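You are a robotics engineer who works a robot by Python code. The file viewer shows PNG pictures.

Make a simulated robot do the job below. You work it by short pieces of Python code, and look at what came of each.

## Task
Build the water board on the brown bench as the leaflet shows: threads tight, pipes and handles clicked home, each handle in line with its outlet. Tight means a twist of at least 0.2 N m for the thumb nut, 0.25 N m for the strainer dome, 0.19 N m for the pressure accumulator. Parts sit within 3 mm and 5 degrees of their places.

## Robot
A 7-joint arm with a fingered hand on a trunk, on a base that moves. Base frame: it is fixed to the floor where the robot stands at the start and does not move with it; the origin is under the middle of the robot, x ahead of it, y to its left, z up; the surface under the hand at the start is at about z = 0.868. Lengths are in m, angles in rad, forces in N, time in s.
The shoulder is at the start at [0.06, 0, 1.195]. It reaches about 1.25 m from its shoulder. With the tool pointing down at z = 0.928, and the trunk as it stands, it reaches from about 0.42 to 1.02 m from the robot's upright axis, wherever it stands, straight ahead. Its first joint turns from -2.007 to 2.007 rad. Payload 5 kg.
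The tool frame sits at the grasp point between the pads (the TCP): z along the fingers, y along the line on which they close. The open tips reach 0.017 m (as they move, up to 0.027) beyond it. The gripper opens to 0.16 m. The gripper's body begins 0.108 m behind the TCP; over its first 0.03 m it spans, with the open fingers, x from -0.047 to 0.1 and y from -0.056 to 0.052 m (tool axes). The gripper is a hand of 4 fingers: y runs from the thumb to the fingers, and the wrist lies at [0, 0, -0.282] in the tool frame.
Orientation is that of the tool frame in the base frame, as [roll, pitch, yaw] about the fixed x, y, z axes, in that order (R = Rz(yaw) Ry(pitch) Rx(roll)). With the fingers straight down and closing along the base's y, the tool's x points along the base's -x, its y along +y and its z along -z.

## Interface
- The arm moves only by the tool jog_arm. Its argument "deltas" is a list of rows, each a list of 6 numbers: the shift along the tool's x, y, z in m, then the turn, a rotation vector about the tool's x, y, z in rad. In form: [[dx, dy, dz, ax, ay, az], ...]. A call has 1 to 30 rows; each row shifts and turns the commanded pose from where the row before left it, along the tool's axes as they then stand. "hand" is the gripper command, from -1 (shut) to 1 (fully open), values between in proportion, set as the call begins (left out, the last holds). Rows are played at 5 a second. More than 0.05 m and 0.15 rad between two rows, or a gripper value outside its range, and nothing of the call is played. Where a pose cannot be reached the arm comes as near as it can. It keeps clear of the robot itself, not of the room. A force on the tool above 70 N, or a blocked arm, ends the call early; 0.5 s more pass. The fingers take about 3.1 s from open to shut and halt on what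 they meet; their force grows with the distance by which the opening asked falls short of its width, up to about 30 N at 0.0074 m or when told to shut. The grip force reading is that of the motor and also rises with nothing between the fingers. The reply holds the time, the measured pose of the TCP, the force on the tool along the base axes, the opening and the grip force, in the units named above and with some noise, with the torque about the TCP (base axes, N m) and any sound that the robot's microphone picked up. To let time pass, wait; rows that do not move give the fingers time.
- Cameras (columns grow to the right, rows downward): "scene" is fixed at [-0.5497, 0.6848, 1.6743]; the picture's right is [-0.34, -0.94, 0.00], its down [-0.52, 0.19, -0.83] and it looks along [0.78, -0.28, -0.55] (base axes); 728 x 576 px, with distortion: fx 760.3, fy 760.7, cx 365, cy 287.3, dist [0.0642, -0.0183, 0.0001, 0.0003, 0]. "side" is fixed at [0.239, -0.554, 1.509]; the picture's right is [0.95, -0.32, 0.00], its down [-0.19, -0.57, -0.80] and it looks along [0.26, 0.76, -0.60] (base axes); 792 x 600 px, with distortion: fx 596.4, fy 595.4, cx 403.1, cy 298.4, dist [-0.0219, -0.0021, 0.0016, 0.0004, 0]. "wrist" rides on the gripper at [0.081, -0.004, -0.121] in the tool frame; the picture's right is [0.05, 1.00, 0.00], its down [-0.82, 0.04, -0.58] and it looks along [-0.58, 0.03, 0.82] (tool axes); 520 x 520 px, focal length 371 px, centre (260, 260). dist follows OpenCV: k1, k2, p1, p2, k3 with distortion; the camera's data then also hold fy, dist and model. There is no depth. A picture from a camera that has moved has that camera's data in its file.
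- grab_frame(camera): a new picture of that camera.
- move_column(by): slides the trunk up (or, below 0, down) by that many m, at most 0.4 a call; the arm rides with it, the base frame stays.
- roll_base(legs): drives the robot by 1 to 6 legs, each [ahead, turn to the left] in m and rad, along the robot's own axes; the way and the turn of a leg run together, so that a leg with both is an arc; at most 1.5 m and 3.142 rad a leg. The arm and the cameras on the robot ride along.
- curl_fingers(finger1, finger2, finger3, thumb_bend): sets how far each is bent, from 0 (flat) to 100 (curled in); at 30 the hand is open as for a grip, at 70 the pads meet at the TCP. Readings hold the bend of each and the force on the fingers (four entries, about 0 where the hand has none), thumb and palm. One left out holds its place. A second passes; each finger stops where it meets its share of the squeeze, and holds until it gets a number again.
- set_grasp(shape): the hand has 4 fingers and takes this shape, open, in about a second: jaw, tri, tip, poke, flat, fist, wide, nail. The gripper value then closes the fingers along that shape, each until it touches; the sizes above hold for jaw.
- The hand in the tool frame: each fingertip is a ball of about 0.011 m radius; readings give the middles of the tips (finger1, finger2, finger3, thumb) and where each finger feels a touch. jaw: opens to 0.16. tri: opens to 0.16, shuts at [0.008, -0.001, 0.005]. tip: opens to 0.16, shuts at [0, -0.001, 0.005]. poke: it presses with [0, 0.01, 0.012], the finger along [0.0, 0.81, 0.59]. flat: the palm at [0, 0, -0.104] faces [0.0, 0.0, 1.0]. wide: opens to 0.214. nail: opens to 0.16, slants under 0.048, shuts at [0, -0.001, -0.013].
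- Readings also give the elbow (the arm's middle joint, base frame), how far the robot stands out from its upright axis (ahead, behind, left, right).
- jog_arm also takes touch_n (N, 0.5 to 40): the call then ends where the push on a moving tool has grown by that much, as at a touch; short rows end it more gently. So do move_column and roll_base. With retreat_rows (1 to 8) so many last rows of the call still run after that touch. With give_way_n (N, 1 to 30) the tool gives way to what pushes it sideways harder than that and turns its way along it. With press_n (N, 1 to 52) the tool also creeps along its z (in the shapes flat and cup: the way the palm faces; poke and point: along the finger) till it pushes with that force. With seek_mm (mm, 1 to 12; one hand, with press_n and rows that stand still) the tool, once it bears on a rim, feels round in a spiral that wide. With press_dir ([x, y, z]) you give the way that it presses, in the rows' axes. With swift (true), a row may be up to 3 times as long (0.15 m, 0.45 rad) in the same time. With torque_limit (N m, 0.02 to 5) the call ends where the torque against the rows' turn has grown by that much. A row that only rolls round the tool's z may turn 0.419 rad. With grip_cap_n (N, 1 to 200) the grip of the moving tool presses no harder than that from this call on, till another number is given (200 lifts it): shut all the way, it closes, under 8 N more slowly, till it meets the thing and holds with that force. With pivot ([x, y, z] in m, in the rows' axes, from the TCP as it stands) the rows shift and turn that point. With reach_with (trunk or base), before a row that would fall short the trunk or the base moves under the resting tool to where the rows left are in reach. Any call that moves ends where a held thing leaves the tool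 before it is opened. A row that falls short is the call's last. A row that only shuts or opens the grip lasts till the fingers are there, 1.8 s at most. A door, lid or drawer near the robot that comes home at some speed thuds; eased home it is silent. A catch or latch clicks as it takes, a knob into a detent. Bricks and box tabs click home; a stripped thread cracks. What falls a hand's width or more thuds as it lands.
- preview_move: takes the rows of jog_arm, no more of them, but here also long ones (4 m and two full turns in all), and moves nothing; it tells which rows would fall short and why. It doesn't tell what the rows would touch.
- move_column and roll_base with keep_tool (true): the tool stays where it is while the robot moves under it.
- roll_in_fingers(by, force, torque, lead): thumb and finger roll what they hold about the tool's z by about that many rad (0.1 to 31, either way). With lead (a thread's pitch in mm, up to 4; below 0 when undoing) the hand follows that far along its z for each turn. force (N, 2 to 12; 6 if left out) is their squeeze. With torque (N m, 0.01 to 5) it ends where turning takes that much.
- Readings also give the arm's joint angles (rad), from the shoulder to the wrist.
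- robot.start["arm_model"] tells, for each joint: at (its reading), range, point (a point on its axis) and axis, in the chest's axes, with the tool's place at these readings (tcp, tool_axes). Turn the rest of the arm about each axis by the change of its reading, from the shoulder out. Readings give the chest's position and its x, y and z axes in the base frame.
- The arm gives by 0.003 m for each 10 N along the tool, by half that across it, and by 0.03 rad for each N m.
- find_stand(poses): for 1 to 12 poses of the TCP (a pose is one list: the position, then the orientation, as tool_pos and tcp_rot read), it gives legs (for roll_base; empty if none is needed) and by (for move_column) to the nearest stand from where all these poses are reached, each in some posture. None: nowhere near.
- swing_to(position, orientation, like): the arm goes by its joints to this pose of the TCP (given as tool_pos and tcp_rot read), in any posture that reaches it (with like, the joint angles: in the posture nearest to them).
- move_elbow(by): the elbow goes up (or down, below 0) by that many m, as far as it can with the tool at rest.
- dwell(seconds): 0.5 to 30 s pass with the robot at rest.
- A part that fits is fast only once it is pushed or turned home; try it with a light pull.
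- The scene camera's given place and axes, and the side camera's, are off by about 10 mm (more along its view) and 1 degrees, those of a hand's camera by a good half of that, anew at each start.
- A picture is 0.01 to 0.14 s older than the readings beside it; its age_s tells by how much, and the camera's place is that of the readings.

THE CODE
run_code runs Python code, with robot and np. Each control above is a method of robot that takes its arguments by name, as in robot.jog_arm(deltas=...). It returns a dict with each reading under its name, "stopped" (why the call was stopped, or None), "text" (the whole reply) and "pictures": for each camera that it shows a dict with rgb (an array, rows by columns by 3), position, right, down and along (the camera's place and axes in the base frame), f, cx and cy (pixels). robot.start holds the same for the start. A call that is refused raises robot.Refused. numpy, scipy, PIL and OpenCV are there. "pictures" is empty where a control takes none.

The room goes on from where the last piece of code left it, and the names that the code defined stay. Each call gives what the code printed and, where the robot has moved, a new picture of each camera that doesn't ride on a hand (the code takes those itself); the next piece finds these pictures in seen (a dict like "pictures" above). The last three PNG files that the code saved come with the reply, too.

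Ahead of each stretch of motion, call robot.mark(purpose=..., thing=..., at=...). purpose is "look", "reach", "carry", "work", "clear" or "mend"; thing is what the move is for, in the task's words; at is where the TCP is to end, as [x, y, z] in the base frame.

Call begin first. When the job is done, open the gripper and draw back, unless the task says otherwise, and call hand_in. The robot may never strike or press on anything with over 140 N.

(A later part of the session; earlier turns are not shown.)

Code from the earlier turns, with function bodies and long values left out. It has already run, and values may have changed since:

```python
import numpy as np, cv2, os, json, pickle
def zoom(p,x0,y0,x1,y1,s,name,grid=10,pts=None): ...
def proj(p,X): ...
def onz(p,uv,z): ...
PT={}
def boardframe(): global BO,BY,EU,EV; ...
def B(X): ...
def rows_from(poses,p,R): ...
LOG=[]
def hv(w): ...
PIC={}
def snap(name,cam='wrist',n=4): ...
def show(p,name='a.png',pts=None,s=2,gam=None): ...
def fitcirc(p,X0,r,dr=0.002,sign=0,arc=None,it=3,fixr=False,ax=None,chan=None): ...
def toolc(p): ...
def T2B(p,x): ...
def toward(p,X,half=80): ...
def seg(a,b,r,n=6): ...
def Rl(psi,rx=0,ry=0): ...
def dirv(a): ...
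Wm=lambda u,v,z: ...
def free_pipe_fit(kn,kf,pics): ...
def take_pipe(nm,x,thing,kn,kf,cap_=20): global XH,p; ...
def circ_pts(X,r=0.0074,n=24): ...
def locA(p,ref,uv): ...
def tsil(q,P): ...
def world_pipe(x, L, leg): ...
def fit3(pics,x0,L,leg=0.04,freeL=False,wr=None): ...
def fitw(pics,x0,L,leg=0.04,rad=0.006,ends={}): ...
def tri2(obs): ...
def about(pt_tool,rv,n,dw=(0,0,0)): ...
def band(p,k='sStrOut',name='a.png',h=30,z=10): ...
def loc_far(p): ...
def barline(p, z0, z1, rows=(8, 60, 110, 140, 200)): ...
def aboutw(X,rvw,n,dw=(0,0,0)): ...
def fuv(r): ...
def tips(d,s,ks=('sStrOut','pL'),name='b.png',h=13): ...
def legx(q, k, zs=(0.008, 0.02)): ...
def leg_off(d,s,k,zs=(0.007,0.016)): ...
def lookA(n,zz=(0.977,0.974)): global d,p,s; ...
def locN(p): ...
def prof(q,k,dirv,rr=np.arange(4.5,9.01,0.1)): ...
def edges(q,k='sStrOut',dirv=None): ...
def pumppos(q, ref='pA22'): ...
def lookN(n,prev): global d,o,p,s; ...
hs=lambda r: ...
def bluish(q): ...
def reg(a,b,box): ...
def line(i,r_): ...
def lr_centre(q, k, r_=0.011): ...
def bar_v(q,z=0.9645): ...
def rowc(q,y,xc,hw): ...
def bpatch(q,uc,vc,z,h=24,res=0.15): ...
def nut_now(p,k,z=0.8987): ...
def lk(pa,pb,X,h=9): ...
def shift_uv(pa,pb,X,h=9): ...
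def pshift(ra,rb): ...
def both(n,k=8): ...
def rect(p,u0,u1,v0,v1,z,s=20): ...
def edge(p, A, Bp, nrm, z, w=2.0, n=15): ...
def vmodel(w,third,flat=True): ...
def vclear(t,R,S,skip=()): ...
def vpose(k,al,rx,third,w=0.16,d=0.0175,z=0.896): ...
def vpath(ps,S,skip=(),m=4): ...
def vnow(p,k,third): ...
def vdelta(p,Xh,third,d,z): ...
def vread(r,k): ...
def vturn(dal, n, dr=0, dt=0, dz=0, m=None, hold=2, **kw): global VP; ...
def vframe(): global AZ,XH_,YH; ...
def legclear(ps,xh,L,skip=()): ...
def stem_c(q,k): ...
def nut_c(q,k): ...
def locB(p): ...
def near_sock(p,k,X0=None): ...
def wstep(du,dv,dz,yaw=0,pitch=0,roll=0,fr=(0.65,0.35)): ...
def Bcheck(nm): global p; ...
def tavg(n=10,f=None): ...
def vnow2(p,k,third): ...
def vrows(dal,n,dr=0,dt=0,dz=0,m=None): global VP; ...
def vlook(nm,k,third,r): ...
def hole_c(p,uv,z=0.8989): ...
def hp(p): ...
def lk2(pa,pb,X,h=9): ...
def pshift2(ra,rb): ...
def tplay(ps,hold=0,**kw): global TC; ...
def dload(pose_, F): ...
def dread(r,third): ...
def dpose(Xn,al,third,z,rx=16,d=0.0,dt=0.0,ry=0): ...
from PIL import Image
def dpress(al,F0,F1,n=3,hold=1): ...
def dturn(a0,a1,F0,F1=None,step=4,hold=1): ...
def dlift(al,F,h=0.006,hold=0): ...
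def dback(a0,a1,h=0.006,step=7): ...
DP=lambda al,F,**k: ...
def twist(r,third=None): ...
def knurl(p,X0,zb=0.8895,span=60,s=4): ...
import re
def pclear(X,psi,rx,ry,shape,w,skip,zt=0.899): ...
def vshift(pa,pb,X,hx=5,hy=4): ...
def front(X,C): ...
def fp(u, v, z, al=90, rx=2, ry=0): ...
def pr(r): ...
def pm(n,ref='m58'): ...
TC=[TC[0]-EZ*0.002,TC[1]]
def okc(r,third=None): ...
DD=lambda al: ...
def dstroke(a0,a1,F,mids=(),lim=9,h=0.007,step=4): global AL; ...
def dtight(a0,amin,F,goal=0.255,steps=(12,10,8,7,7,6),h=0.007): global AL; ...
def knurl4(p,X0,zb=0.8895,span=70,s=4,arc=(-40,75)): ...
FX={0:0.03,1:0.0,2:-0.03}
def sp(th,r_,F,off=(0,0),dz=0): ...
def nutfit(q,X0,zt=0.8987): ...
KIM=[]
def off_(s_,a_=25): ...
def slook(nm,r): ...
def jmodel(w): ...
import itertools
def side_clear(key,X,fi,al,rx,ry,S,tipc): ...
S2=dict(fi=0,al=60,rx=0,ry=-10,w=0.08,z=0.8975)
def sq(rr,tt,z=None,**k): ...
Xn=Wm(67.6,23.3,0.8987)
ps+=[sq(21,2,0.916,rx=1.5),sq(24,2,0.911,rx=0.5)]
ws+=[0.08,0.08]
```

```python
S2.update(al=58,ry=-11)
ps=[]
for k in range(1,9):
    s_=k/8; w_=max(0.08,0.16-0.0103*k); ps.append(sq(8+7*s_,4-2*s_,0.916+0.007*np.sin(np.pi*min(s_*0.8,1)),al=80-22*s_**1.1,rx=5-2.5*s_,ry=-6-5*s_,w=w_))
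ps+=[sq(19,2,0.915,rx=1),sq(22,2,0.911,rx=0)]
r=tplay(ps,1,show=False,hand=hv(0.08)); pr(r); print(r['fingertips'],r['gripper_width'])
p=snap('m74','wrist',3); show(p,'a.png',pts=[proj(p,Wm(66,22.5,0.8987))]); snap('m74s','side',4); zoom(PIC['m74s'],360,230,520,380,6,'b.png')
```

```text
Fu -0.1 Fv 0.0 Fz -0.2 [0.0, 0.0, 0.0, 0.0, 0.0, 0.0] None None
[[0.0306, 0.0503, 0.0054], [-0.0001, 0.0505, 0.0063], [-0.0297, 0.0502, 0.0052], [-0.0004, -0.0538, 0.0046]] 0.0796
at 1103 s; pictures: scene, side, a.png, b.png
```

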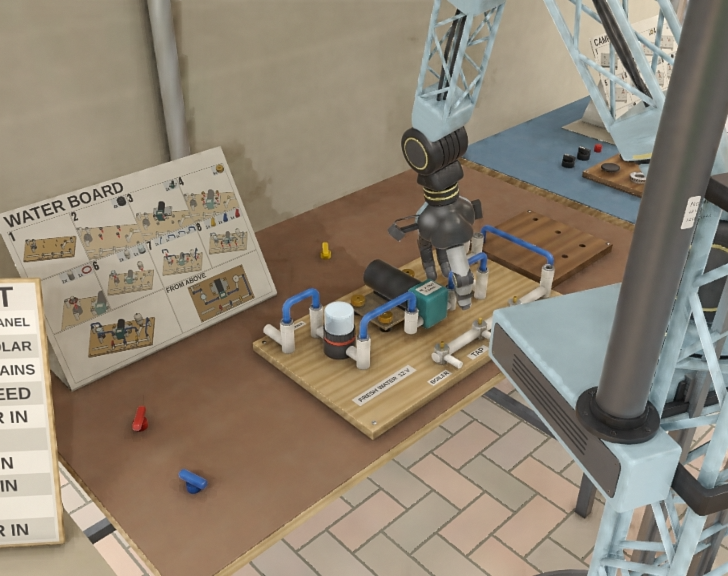

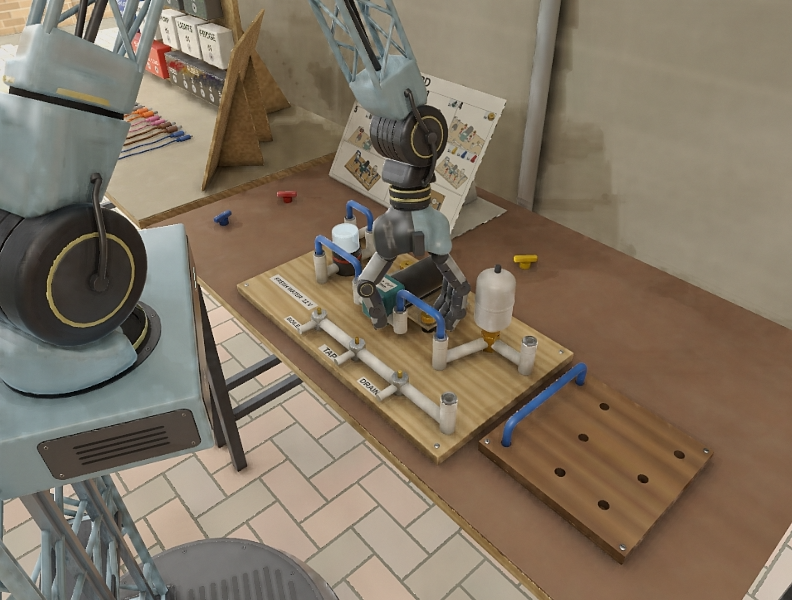

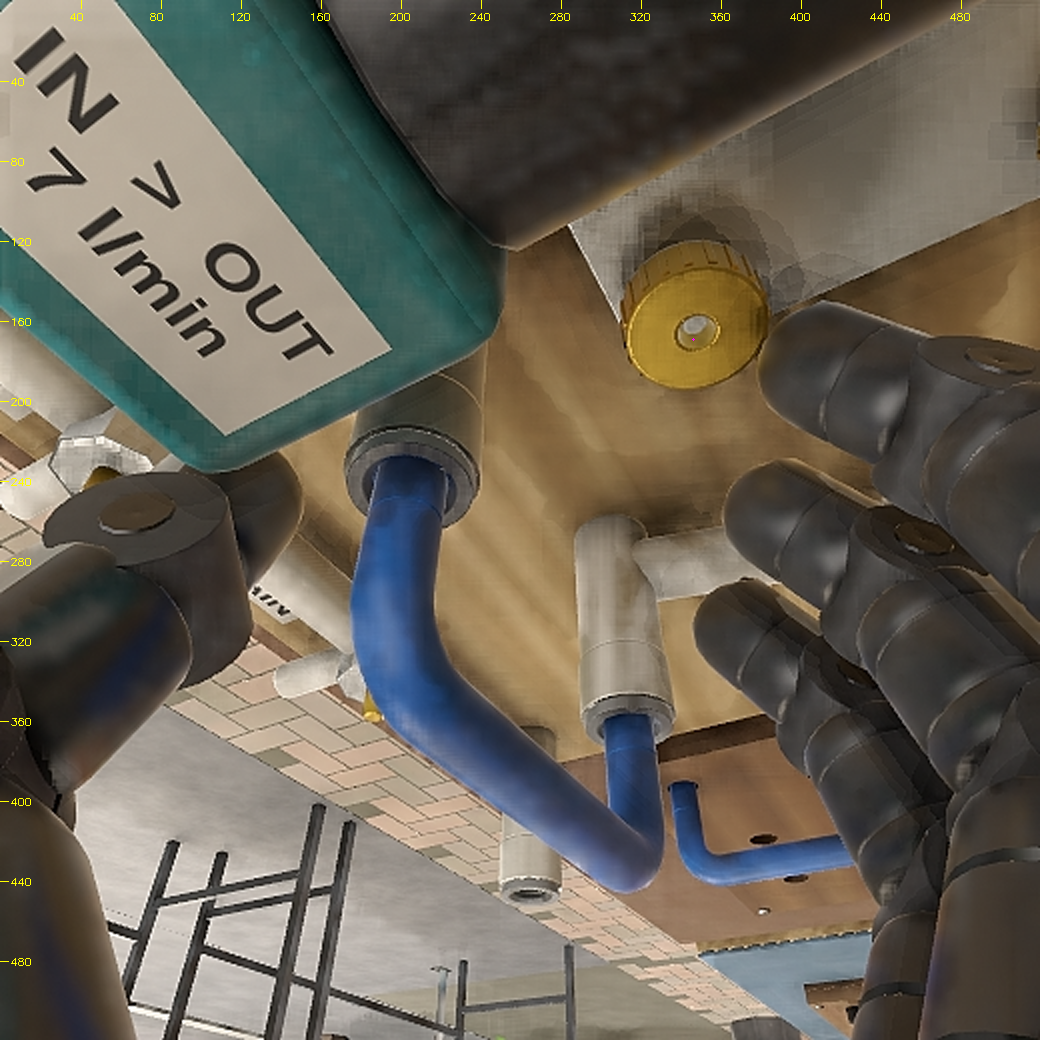

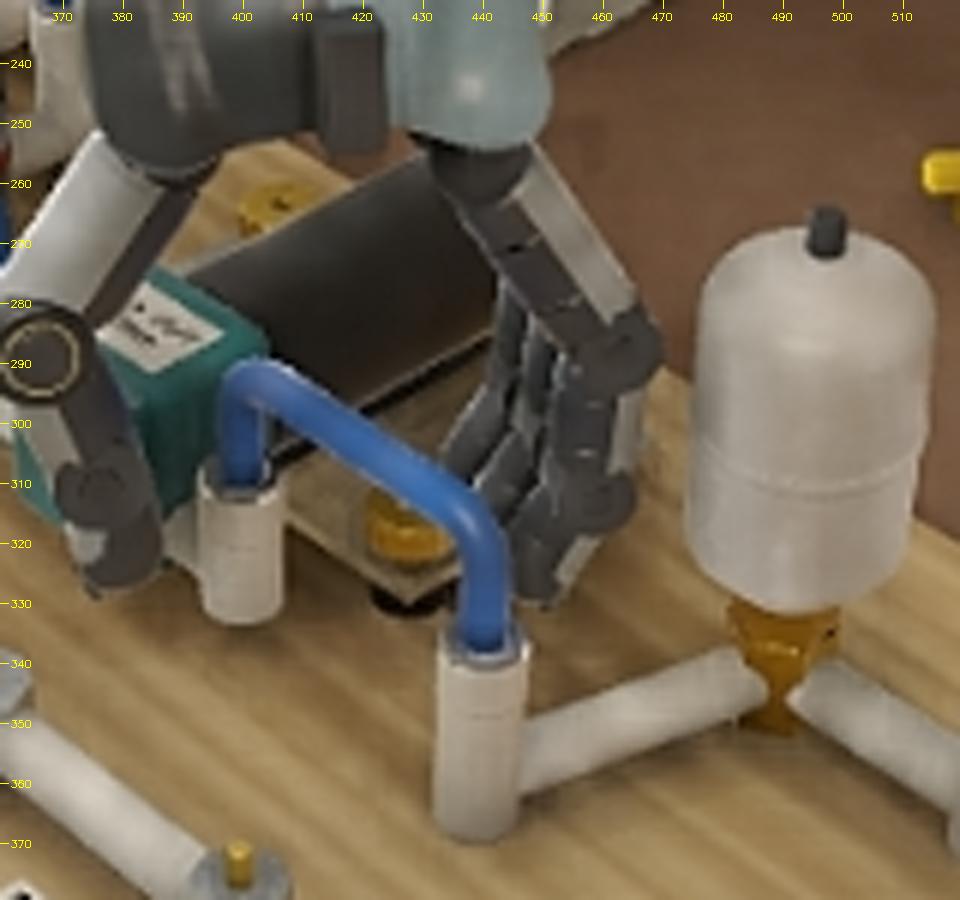

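```python
from scipy.optimize import least_squares
def nutfit2(q,X0,zt=0.8987,far=(125,250),near=(-60,60)):
    X0=np.r_[X0[:2],zt]; a=toward(q,X0,0)[0]; ch=(-0.3,-1,1.2)
    X1=fitcirc(q,np.r_[X0[:2],0.8895],0.0127,dr=0.004,chan=ch,it=6,arc=(a+near[0],a+near[1]),fixr=True)[0]
    X1=fitcirc(q,X1,0.0127,dr=0.0015,chan=ch,it=4,arc=(a+near[0],a+near[1]),fixr=True)
    X2=fitcirc(q,np.r_[X1[0][:2],zt],0.0124,dr=0.002,chan=ch,it=4,arc=(a+far[0],a+far[1]),fixr=True)
    def res(x):
        o=[]
        for E,z_,r_ in ((X1[3],0.8895,0.0127),(X2[3],zt-0.0004,0.0124)):
            P_=np.array([onz(q,e,z_+x[2]) for e in E]); o.append(np.hypot(*(P_[:,:2]-x[:2]).T)-r_)
        return np.r_[np.concatenate(o)*1000,x[2]*3000]
    s_=least_squares(res,np.r_[X1[0][:2],0],loss='soft_l1',f_scale=0.15,x_scale=1e-3)
    return np.r_[s_.x[:2],zt+s_.x[2]],np.r_[X1[3],X2[3]],float(np.median(np.abs(s_.fun)))
def qlook(nm,r,n=4):
    q=snap(nm,'wrist',n); fi=S2['fi']
    X3,E,e_=nutfit2(q,S2['X'],far=S2.get('far',(125,250))); X3=onz(q,proj(q,X3),0.8987); S2['X']=X3
    tip=np.array(r['fingertips'][fi]); tip[0]=0.5*(FX[fi]+tip[0]); c=T2B(q,tip); d_=B(c)-B(X3)
    th=np.degrees(np.arctan2(d_[1],d_[0])); F=np.array(r.get('mean force',r['wrist_force'])); n_=dirv(th-66.7); N_=F@n_; Ft=F@dirv(th+23.3)
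    tw=(np.array(r['ft_torque'])-np.cross(X3-toolc(q)[0],F))[2]
    print('tip angle %.0f r %.1f z %.4f y %.1f | N %.1f Ft %.1f Fz %.1f twist(F) %.3f twist(T) %.3f'%(th,np.hypot(*d_[:2]),c[2],tip[1]*1000,N_,Ft,F[2],Ft*0.0122,tw),np.round(B(X3)[:2],1),round(e_,2))
    a=toward(q,X3,0)[0]; a0=S2.setdefault('a0',round(a/10)*10-70); ang=np.arange(a0,a0+140,0.25); zz=np.arange(0.901,0.888,-0.0001)[:130]
    X=X3[None,None,:]+0.0127*np.stack([np.cos(np.radians(ang)),np.sin(np.radians(ang)),0*ang],-1)[None]; X=np.repeat(X,len(zz),0); X[...,2]=zz[:,None]
    uv=proj(q,X).astype(np.float32); im=cv2.remap(q['rgb'],uv[...,0],uv[...,1],cv2.INTER_CUBIC).copy()
    for a2 in range(int(ang[0]),int(ang[-1]),10): x_=int((a2-ang[0])*4); cv2.line(im,(x_,120),(x_,130),(255,0,255),1); cv2.putText(im,str(a2),(x_+1,128),0,0.3,(255,0,255),1)
    KIM.append(im); Image.fromarray(cv2.resize(np.vstack(KIM[-7:]),None,fx=1.8,fy=1.1)).save('b.png')
    u_=proj(q,np.r_[X3[:2],0.895]); zoom(q,u_[0]-55,u_[1]-55,u_[0]+95,u_[1]+65,6,'a.png',pts=list(E))
    return dict(th=th,r=np.hypot(*d_[:2]),z=c[2],N=N_,Ft=Ft,tw=tw,twF=Ft*0.0122)
KIM=[]; S2['X']=onz(p,(349,165),0.8987); o=qlook('m74',r); print(o, B(sq(22,2,0.911)[0]+sq(22,2,0.911)[1]@np.array([0.03,0.051,0.006])))
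```

```text
tip angle 64 r 19.9 z 0.9121 y 50.3 | N -0.0 Ft 0.1 Fz -0.2 twist(F) 0.001 twist(T) -0.023 [65.6 23.5] 0.09
{'th': np.float64(64.00386877350503), 'r': np.float64(19.897667575029157), 'z': np.float64(0.9120682862409637), 'N': np.float64(-0.0047039002725420736), 'Ft': np.float64(0.09988930534459622), 'tw': np.float64(-0.023411064677340183), 'twF': np.float64(0.001218649525204074)} [ 77.5634  43.0163 911.    ]
at 1103 s; pictures: b.png, a.png
```

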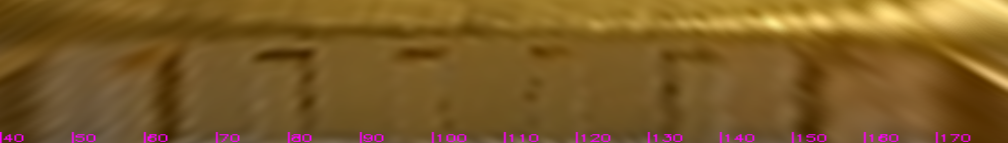

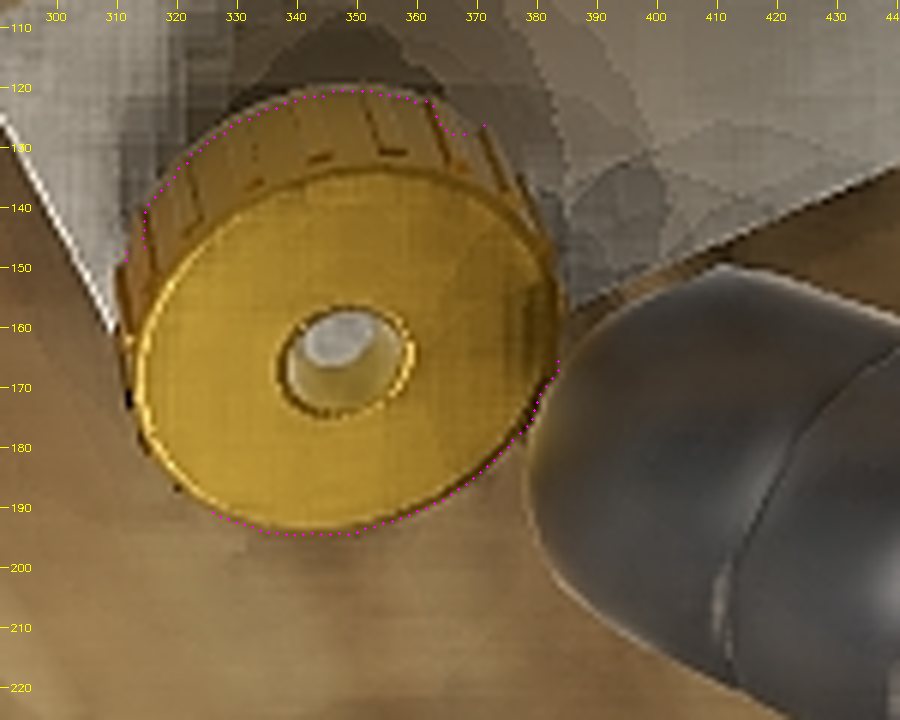

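```python
S2.update(al=63,z=0.8970)
ps=[sq(24.5,1,0.907,al=60),sq(25.5,0.5,0.902,al=62),sq(25.5,0,0.8975),sq(24,0),sq(21,0),sq(18,0),sq(15,0)]
r=tplay(ps,3,show=False); pr(r); o=qlook('m75',r)
```

```text
Fu 2.9 Fv 5.0 Fz 1.0 [7.5, 0.0, 0.0, 0.0, 0.1, 0.1] [[0.0311, 0.0473, 0.0057], None, None, None] None
tip angle 63 r 21.7 z 0.8986 y 55.0 | N 5.7 Ft -0.3 Fz 1.0 twist(F) -0.004 twist(T) -0.078 [66.5 22.8] 0.16
at 1106 s; pictures: scene, side, b.png, a.png
```

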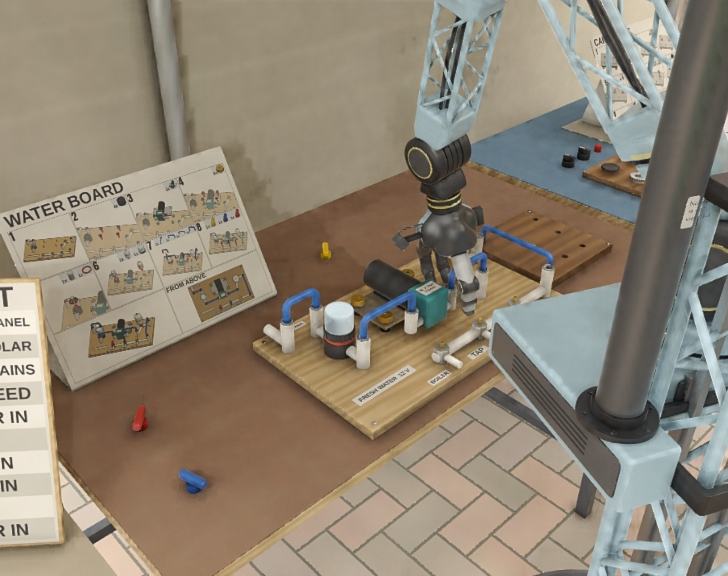

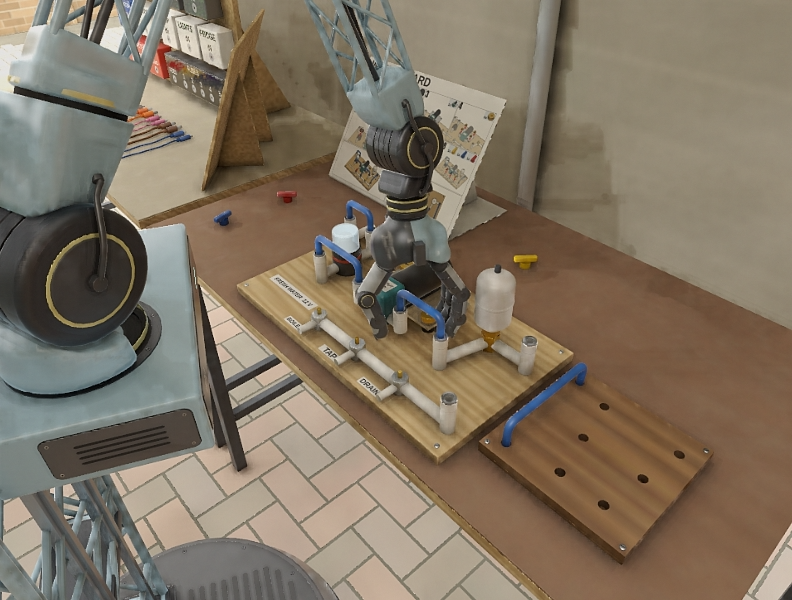

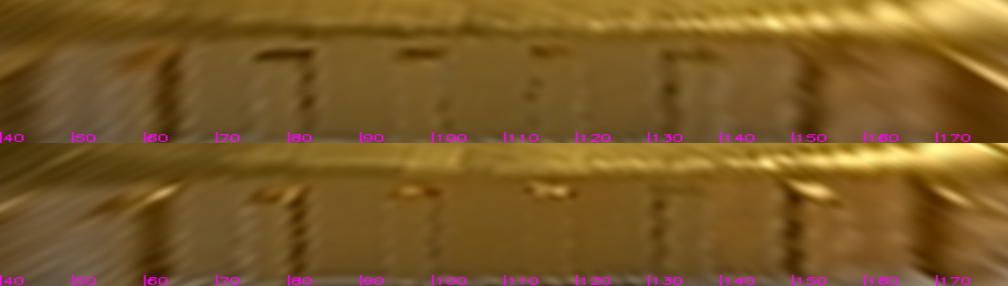

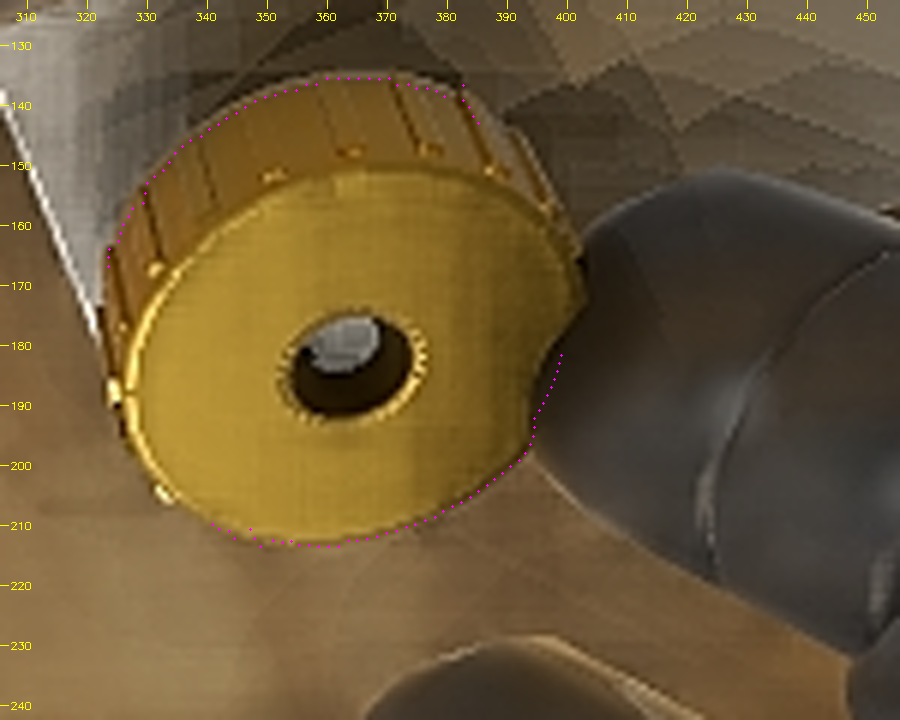

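```python
S2.update(z=0.8962,far=(150,250))
r=tplay([sq(12,0),sq(9,0),sq(7,0)],3,show=False); pr(r); o=qlook('m76',r); print(r['fingertips'],r['gripper_width'],r['grip_force'])
```

```text
Fu 9.0 Fv 15.8 Fz 2.6 [20.1, 0.1, 0.1, 0.1, 0.0, 0.0] [[0.0311, 0.049, 0.006], None, None, None] None
tip angle 61 r 21.0 z 0.8978 y 57.6 | N 18.2 Ft -0.3 Fz 2.6 twist(F) -0.003 twist(T) -0.046 [67.2 22.9] 0.12
[[0.0299, 0.0576, 0.0062], [-0.0001, 0.0505, 0.0063], [-0.0297, 0.0502, 0.0052], [-0.0004, -0.0538, 0.0046]] 0.0819 0.0
at 1107 s; pictures: scene, side, b.png, a.png
```

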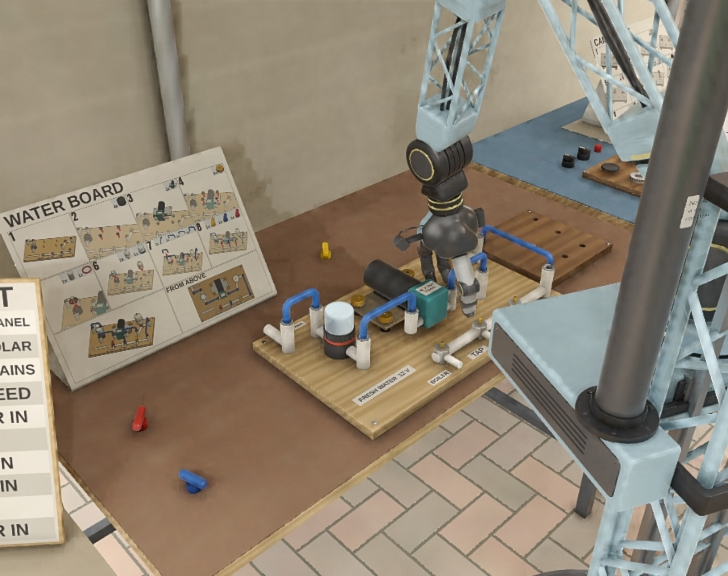

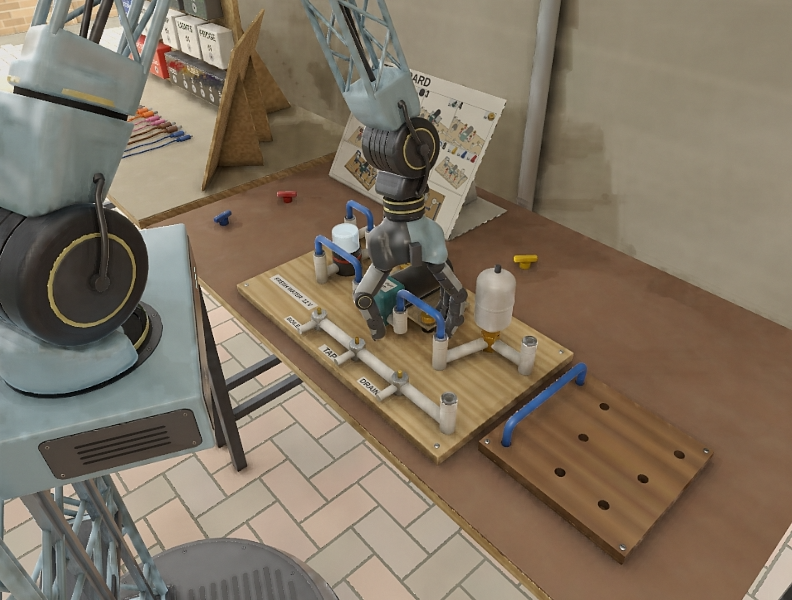

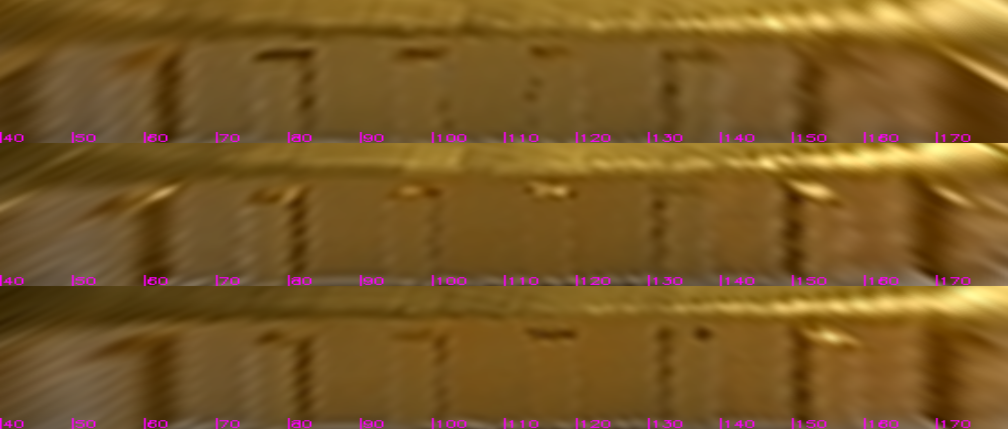

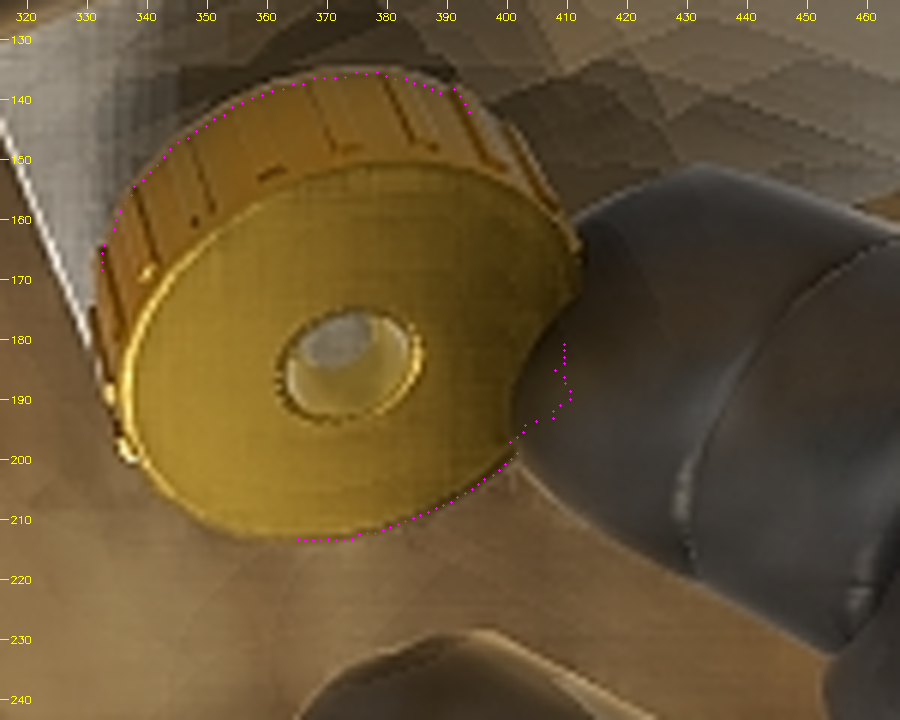

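```python
S2.update(far=(110,205))
r=tplay([sq(5.5,-0.5),sq(4.2,-1.5),sq(3.5,-2.5,al=62.5),sq(3.5,-3.2,al=62)],2,show=False); pr(r); o=qlook('m77',r)
```

```text
Fu 13.4 Fv 24.5 Fz -0.6 [27.1, 0.0, 0.0, 0.1, 0.0, 0.1] [[0.0324, 0.0494, 0.0063], None, None, None] None
tip angle 51 r 19.4 z 0.8981 y 55.8 | N 27.5 Ft 4.9 Fz -0.6 twist(F) 0.059 twist(T) 0.026 [64.6 22.5] 0.12
at 1109 s; pictures: scene, side, b.png, a.png
```

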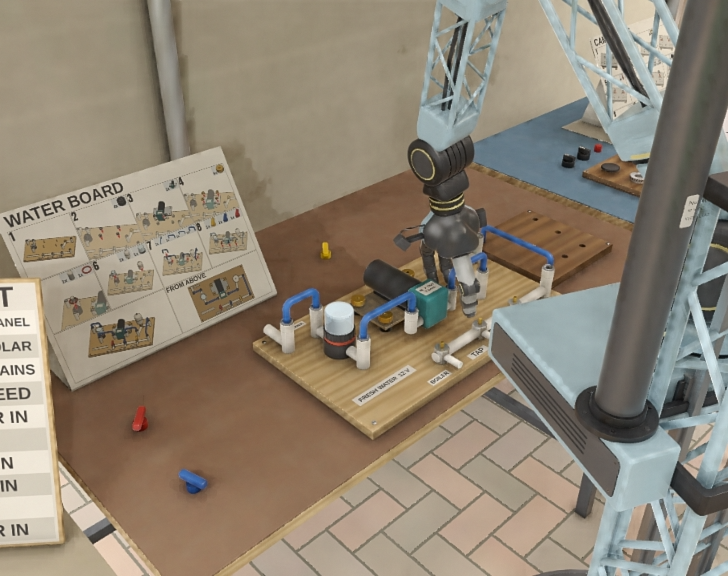

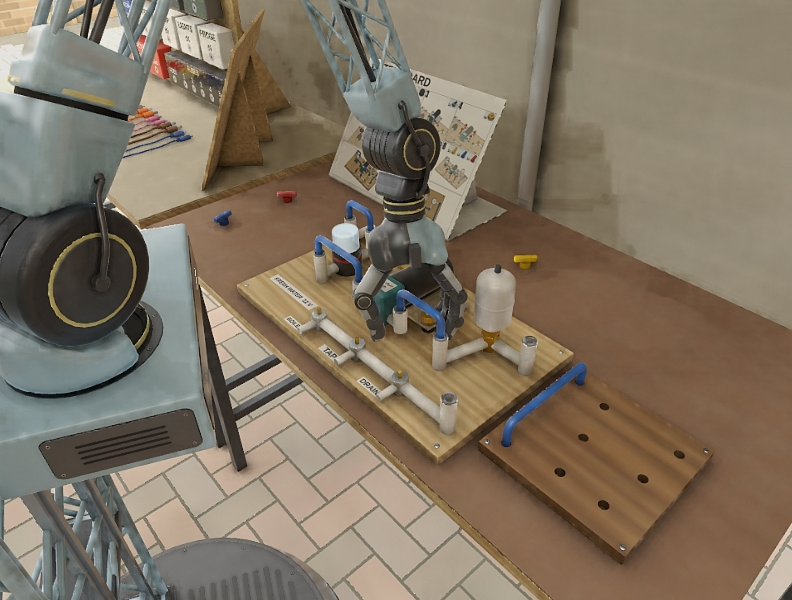

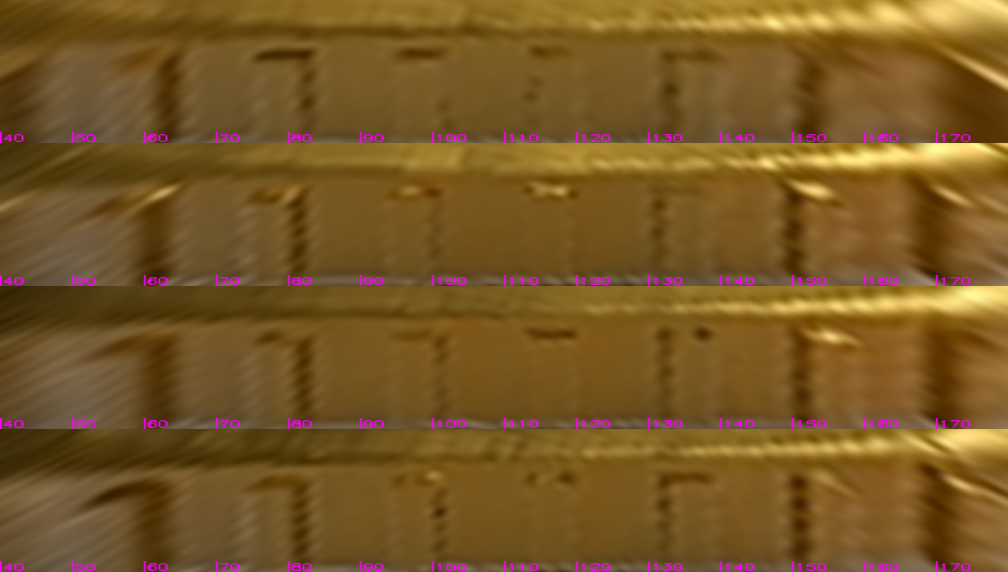

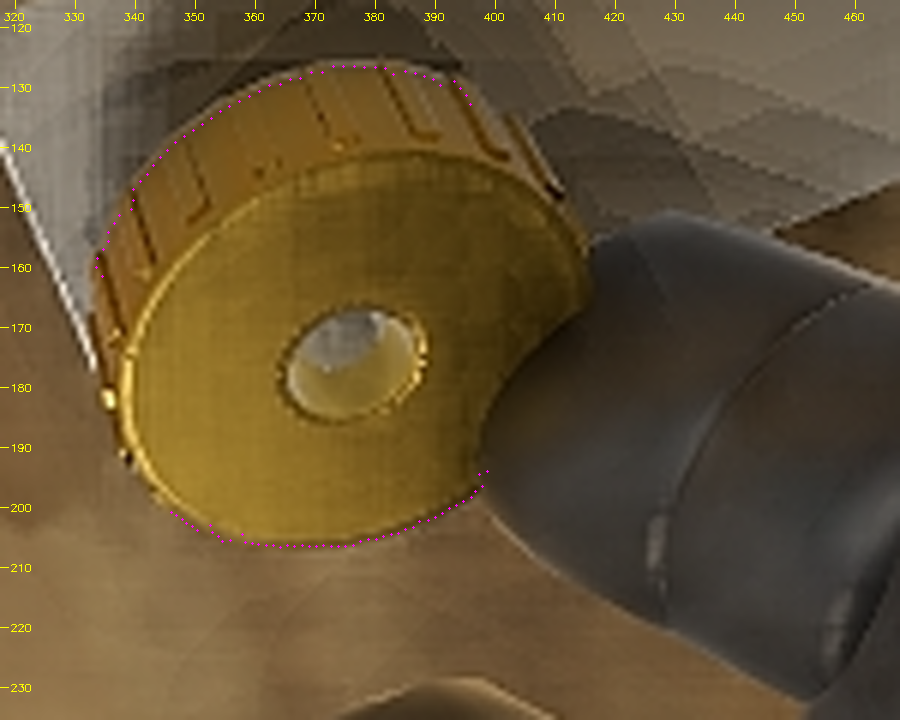

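```python
print(r['time'],r['wrist_force'],r['mean force'],r['ft_torque'])
o=qlook('m78',r); q=PIC['m78']; print(proj(q,S2['X']))
r2=robot.grab_frame(camera='wrist'); print(r2['text'][:300])
for n in ('m76','m77','m78'):
    q=PIC[n]; X3,E,e_=nutfit2(q,S2['X'],far=(110,205)); print(n,np.round(proj(q,X3),2))
```

```text
1108.9 [29.4, -2.9, 0.1] [27.82, -2.6, -0.64] [-0.07, -0.31, -0.84]
tip angle 51 r 19.4 z 0.8981 y 55.8 | N 27.5 Ft 4.9 Fz -0.6 twist(F) 0.059 twist(T) 0.026 [64.6 22.5] 0.11
[375.8536 177.2618]
taken
m76 [373.28 185.37]
m77 [375.87 177.25]
m78 [375.85 177.26]
at 1109 s; pictures: b.png, a.png
```

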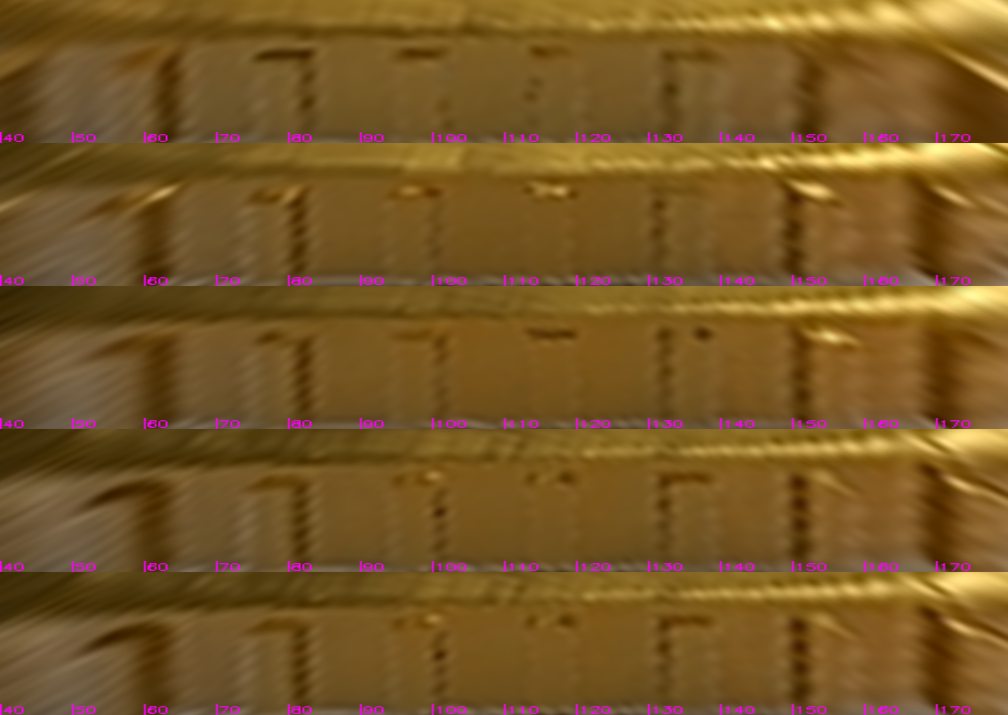

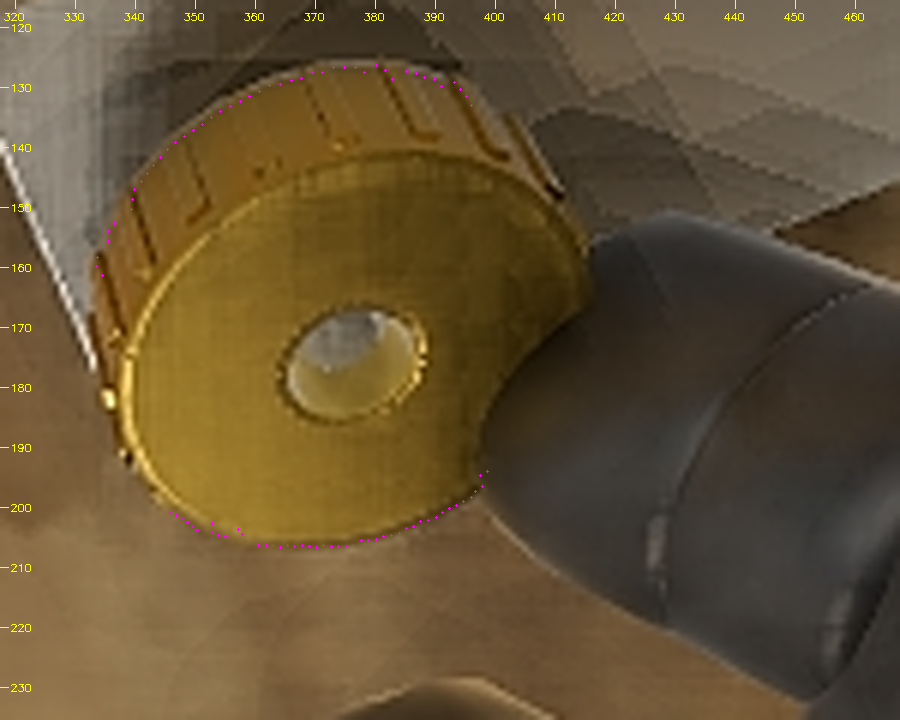

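```python
seen_=set()
for i,e in enumerate(LOG):
    if e['stopped']:
        k_=re.sub(r'[\d.]+','#',e['stopped'])
        if k_ not in seen_: seen_.add(k_); print(i,e['stopped'],e['wrist_force'],e['ft_torque'])
for i in list(range(158,168))+list(range(180,194)):
    e=LOG[i]; F=np.array(e['wrist_force']); t_=np.array(e['tool_pos']); C_=PT['stNL'] if i<170 else PT['stNR']
    print(line(i,e),'Fuv(%.1f,%.1f)'%(F@EU,F@EV),'twist %.2f'%(np.array(e['ft_torque'])-np.cross(C_-t_,F))[2])
```

```text
22 stopped in row 1: the force on the tool changed by as much as was asked; the commanded pose now lies on the row's line, as far along as the tool got [1.2, -0.5, 1.8] [-0.03, 0.03, -0.01]
24 stopped in row 13: the held thing left the tool; the commanded pose is now the measured one [-0.8, 0.0, 0.4] [0.01, 0.0, -0.02]
57 the grip shut on nothing [-0.5, -0.1, -0.4] [0.01, 0.01, 0.0]
86 stopped in row 24: the torque grew by the amount asked; the commanded pose is now the measured one [1.0, -0.9, 0.5] [0.01, -0.01, 0.26]
422 stopped in row 6: the force on the tool passed its limit at 86 N (the readings are from after the stop); the commanded pose is now the measured one [-1.3, 0.4, 2.0] [-0.01, -0.14, -0.01]
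158 t483 (11,-14,935) psi18 tilt8 tip w160 g0 F0 Tz0.00  Fuv(-0.5,-0.3) twist -0.04
159 t484 (10,-8,914) psi18 tilt8 tip w160 g0 F-0 Tz0.00  Fuv(-0.4,-0.4) twist -0.04
160 t486 (11,2,915) psi20 tilt8 tip w160 g0 F0 Tz0.95  Fuv(-2.1,-11.2) twist 0.04
161 t487 (9,18,915) psi19 tilt8 tip w160 g0 F1 Tz0.74  Fuv(-11.9,-6.4) twist 0.21
162 t489 (11,18,916) psi20 tilt7 tip w160 g0 F0 Tz0.86  Fuv(-23.3,-7.8) twist 0.16
163 t490 (9,21,915) psi20 tilt7 tip w160 g0 F-0 Tz1.09  Fuv(-28.3,-10.5) twist 0.28
164 t491 (8,21,914) psi20 tilt7 tip w160 g0 F0 Tz1.05  Fuv(-30.3,-10.2) twist 0.27
165 t493 (20,31,915) psi17 tilt8 tip w160 g0 F-0 Tz-0.52  Fuv(2.2,6.2) twist -0.00
166 t494 (12,43,971) psi18 tilt8 tip w160 g0 F-1 Tz-0.02  Fuv(-0.2,0.2) twist 0.00
167 t498 (-418,183,900) psi113 tilt1 tip w41 g0 F-1 Tz0.03  Fuv(-0.4,-0.1) twist 0.11
180 t543 (11,19,929) psi28 tilt10 tip w160 g0 F-1 Tz0.00  Fuv(0.3,0.1) twist -0.00
181 t545 (12,19,928) psi28 tilt10 tip w160 g0 F-0 Tz0.02  Fuv(0.2,-0.4) twist 0.04
182 t548 (-4,18,917) psi28 tilt10 tip w160 g0 F-1 Tz0.20  Fuv(8.7,4.1) twist -0.05
183 t552 (-5,9,916) psi28 tilt9 tip w160 g0 F2 Tz-0.17  Fuv(16.8,-0.0) twist 0.05
184 t557 (-7,15,918) psi28 tilt9 tip w160 g0 F2 Tz0.27  Fuv(13.7,4.8) twist 0.02
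185 t558 (-4,11,918) psi28 tilt9 tip w160 g0 F3 Tz0.21  Fuv(21.8,5.3) twist 0.08
186 t560 (-4,7,916) psi28 tilt8 tip w160 g0 F6 Tz0.13  Fuv(25.7,5.5) twist 0.13
187 t561 (-7,5,915) psi28 tilt8 tip w160 g0 F4 Tz0.01  Fuv(26.0,3.4) twist 0.21
188 t563 (-17,-4,916) psi26 tilt9 tip w160 g0 F4 Tz-1.15  Fuv(11.1,-11.4) twist 0.09
189 t566 (-9,14,915) psi28 tilt9 tip w160 g0 F3 Tz0.16  Fuv(23.6,3.0) twist 0.14
190 t568 (-9,9,914) psi27 tilt8 tip w160 g0 F4 Tz-0.35  Fuv(32.2,-0.1) twist 0.09
191 t569 (-13,5,912) psi27 tilt8 tip w160 g0 F3 Tz-0.45  Fuv(35.6,-0.7) twist 0.24
192 t570 (-34,0,918) psi28 tilt8 tip w159 g0 F17 Tz-0.33  Fuv(-9.6,-6.2) twist 0.07
193 t572 (-4,18,971) psi28 tilt10 tip w160 g0 F-0 Tz-0.03  Fuv(-0.2,0.3) twist -0.05
at 1109 s; pictures: none, as the robot has not moved
```

```python
def simside(path,th0,T0,b=2.4,mu=1.0,kx=4.0,ky=2.2,R_=19.5,hold=0.6,verbose=True):
    # path rows: (rr,tt,al) true frame; returns history
    dt=0.002; P_=np.array(path,float); n=len(P_)-1; tt_=np.arange(0,n*0.2+hold,dt)
    aim=np.array([np.interp(tt_-0.12,np.arange(n+1)*0.2,P_[:,i]) for i in range(3)]).T
    c=P_[0].copy(); th=np.radians(th0); nut=0; out=[]; r_=12.2
    for t_,a_ in zip(tt_,aim):
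        dc=(a_-c)/0.15; c+=dc*dt; al=np.radians(c[2]); y=np.array([np.cos(al),np.sin(al)]); x=np.array([-y[1],y[0]])
        nn=np.array([np.cos(th),np.sin(th)]); tg=np.array([-nn[1],nn[0]]); p_=R_*nn
        fy=ky*(c[0]-p_@y+3.7); fx=kx*(c[1]-p_@x); F=fy*y+fx*x; N=-F@nn; Ft=F@tg
        Th=(T0+0.0042*np.degrees(-nut))/r_*1000
        wn=0; sl=Ft/b
        if abs(Ft)>mu*N: sl+=np.sign(Ft)*(abs(Ft)-mu*N)/0.1
        Fc=np.clip(Ft,-mu*N,mu*N)
        if -Fc>Th: wn=(Fc+Th)/0.1/r_
        nut+=wn*dt; th+=(sl+(R_-r_)*np.radians(dc[2])+r_*wn)/R_*dt
        out.append((t_,np.degrees(th),c[2],N,-Fc,-np.degrees(nut),fx,fy))
    o=np.array(out)
    if verbose: print('final th %.0f al %.0f N %.1f Ft %.1f | peak Ft %.1f minN %.1f max ratio %.2f nut %.1f deg -> %.3f'%(o[-1,1],o[-1,2],o[-1,3],o[-1,4],o[:,4].max(),o[:,3].min(),(o[:,4]/o[:,3]).max(),o[-1,5],T0+0.0042*o[-1,5]))
    return o
# replay of the last step (observed: 61 -> 51 deg, N 27.5, Ft 4.9)
for b_v in (1.5,2.4,4): simside([(7,-0.3,63),(5.5,-0.8,63),(4.2,-1.8,63),(3.5,-2.8,62.5),(3.5,-3.5,62)],61,0.2,b=b_v,hold=0.9)
print('design')
for T0 in (0.12,0.17,0.22):
  for b_v,mu_ in ((1.5,1),(2.4,1),(4,1),(2.4,0.7)):
    print(T0,b_v,mu_,end=' '); simside([(3.5,3,72),(3.5,-2,65),(3.5,-5,57.5),(3.5,-6.5,50),(10,-3,50),(20,-3,50)],84,T0,b=b_v,mu=mu_,hold=0.0)
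```

```text
final th 49 al 62 N 26.1 Ft 2.5 | peak Ft 6.7 minN 19.4 max ratio 0.26 nut -0.0 deg -> 0.200
final th 51 al 62 N 25.9 Ft 4.5 | peak Ft 8.1 minN 19.4 max ratio 0.31 nut -0.0 deg -> 0.200
final th 54 al 62 N 25.9 Ft 6.8 | peak Ft 9.3 minN 19.4 max ratio 0.36 nut -0.0 deg -> 0.200
design
0.12 1.5 1 final th 43 al 51 N 14.2 Ft 6.7 | peak Ft 17.8 minN 14.2 max ratio 0.70 nut 21.9 deg -> 0.212
0.12 2.4 1 final th 46 al 51 N 14.5 Ft 10.3 | peak Ft 19.4 minN 14.5 max ratio 0.76 nut 26.5 deg -> 0.232
0.12 4 1 final th 49 al 51 N 14.9 Ft 13.2 | peak Ft 20.6 minN 14.9 max ratio 0.88 nut 30.1 deg -> 0.246
0.12 2.4 0.7 final th 45 al 51 N 14.3 Ft 8.8 | peak Ft 18.9 minN 14.3 max ratio 0.70 nut 24.7 deg -> 0.224
0.17 1.5 1 final th 44 al 51 N 14.3 Ft 8.3 | peak Ft 19.8 minN 14.3 max ratio 0.76 nut 15.9 deg -> 0.237
0.17 2.4 1 final th 48 al 51 N 14.8 Ft 12.3 | peak Ft 21.6 minN 14.8 max ratio 0.83 nut 21.0 deg -> 0.258
0.17 4 1 final th 51 al 51 N 15.4 Ft 15.4 | peak Ft 22.9 minN 15.4 max ratio 1.00 nut 24.9 deg -> 0.274
0.17 2.4 0.7 final th 45 al 51 N 14.3 Ft 8.8 | peak Ft 20.1 minN 14.3 max ratio 0.70 nut 16.1 deg -> 0.237
0.22 1.5 1 final th 46 al 51 N 14.4 Ft 9.9 | peak Ft 21.9 minN 14.4 max ratio 0.81 nut 10.2 deg -> 0.263
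0.22 2.4 1 final th 50 al 51 N 15.1 Ft 14.4 | peak Ft 23.8 minN 15.1 max ratio 0.95 nut 15.6 deg -> 0.285
0.22 4 1 final th 52 al 51 N 15.8 Ft 15.8 | peak Ft 25.2 minN 15.8 max ratio 1.00 nut 19.7 deg -> 0.303
0.22 2.4 0.7 final th 45 al 51 N 14.3 Ft 8.9 | peak Ft 21.4 minN 14.3 max ratio 0.70 nut 7.7 deg -> 0.252
at 1109 s; pictures: none, as the robot has not moved
```

```python
Q=lambda rr,tt,al,dz=0: sq(rr,tt,S2['z']+dz/1000,al=al)
ps=[Q(*x_) for x_ in [(11,-3.2,62),(19,-3,62),(20,0,65),(20,3,69),(20,5.5,72),(16,5.3,72),(11,4.9,72),(7,4.5,72),(4,4.2,72)]]
print([vclear(*q_,jmodel(0.08)[0],('stNR','plate'))[:2] for q_ in ps[:6]])
r=tplay(ps,3,show=False); pr(r); o=qlook('m79',r)
```

```text
[(9.3, 'v2'), (4.0, 'acc'), (3.0, 'acc'), (3.8, 'acc'), (4.9, 'acc'), (7.9, 'acc')]
Fu -3.9 Fv 25.7 Fz 0.4 [26.5, 0.1, 0.0, 0.1, 0.0, 0.1] [[0.0256, 0.0465, 0.0066], None, None, None] None
tip angle 110 r 20.1 z 0.8989 y 53.0 | N 25.5 Ft -5.0 Fz 0.4 twist(F) -0.061 twist(T) -0.015 [66.5 22.6] 0.11
at 1112 s; pictures: scene, side, b.png, a.png
```

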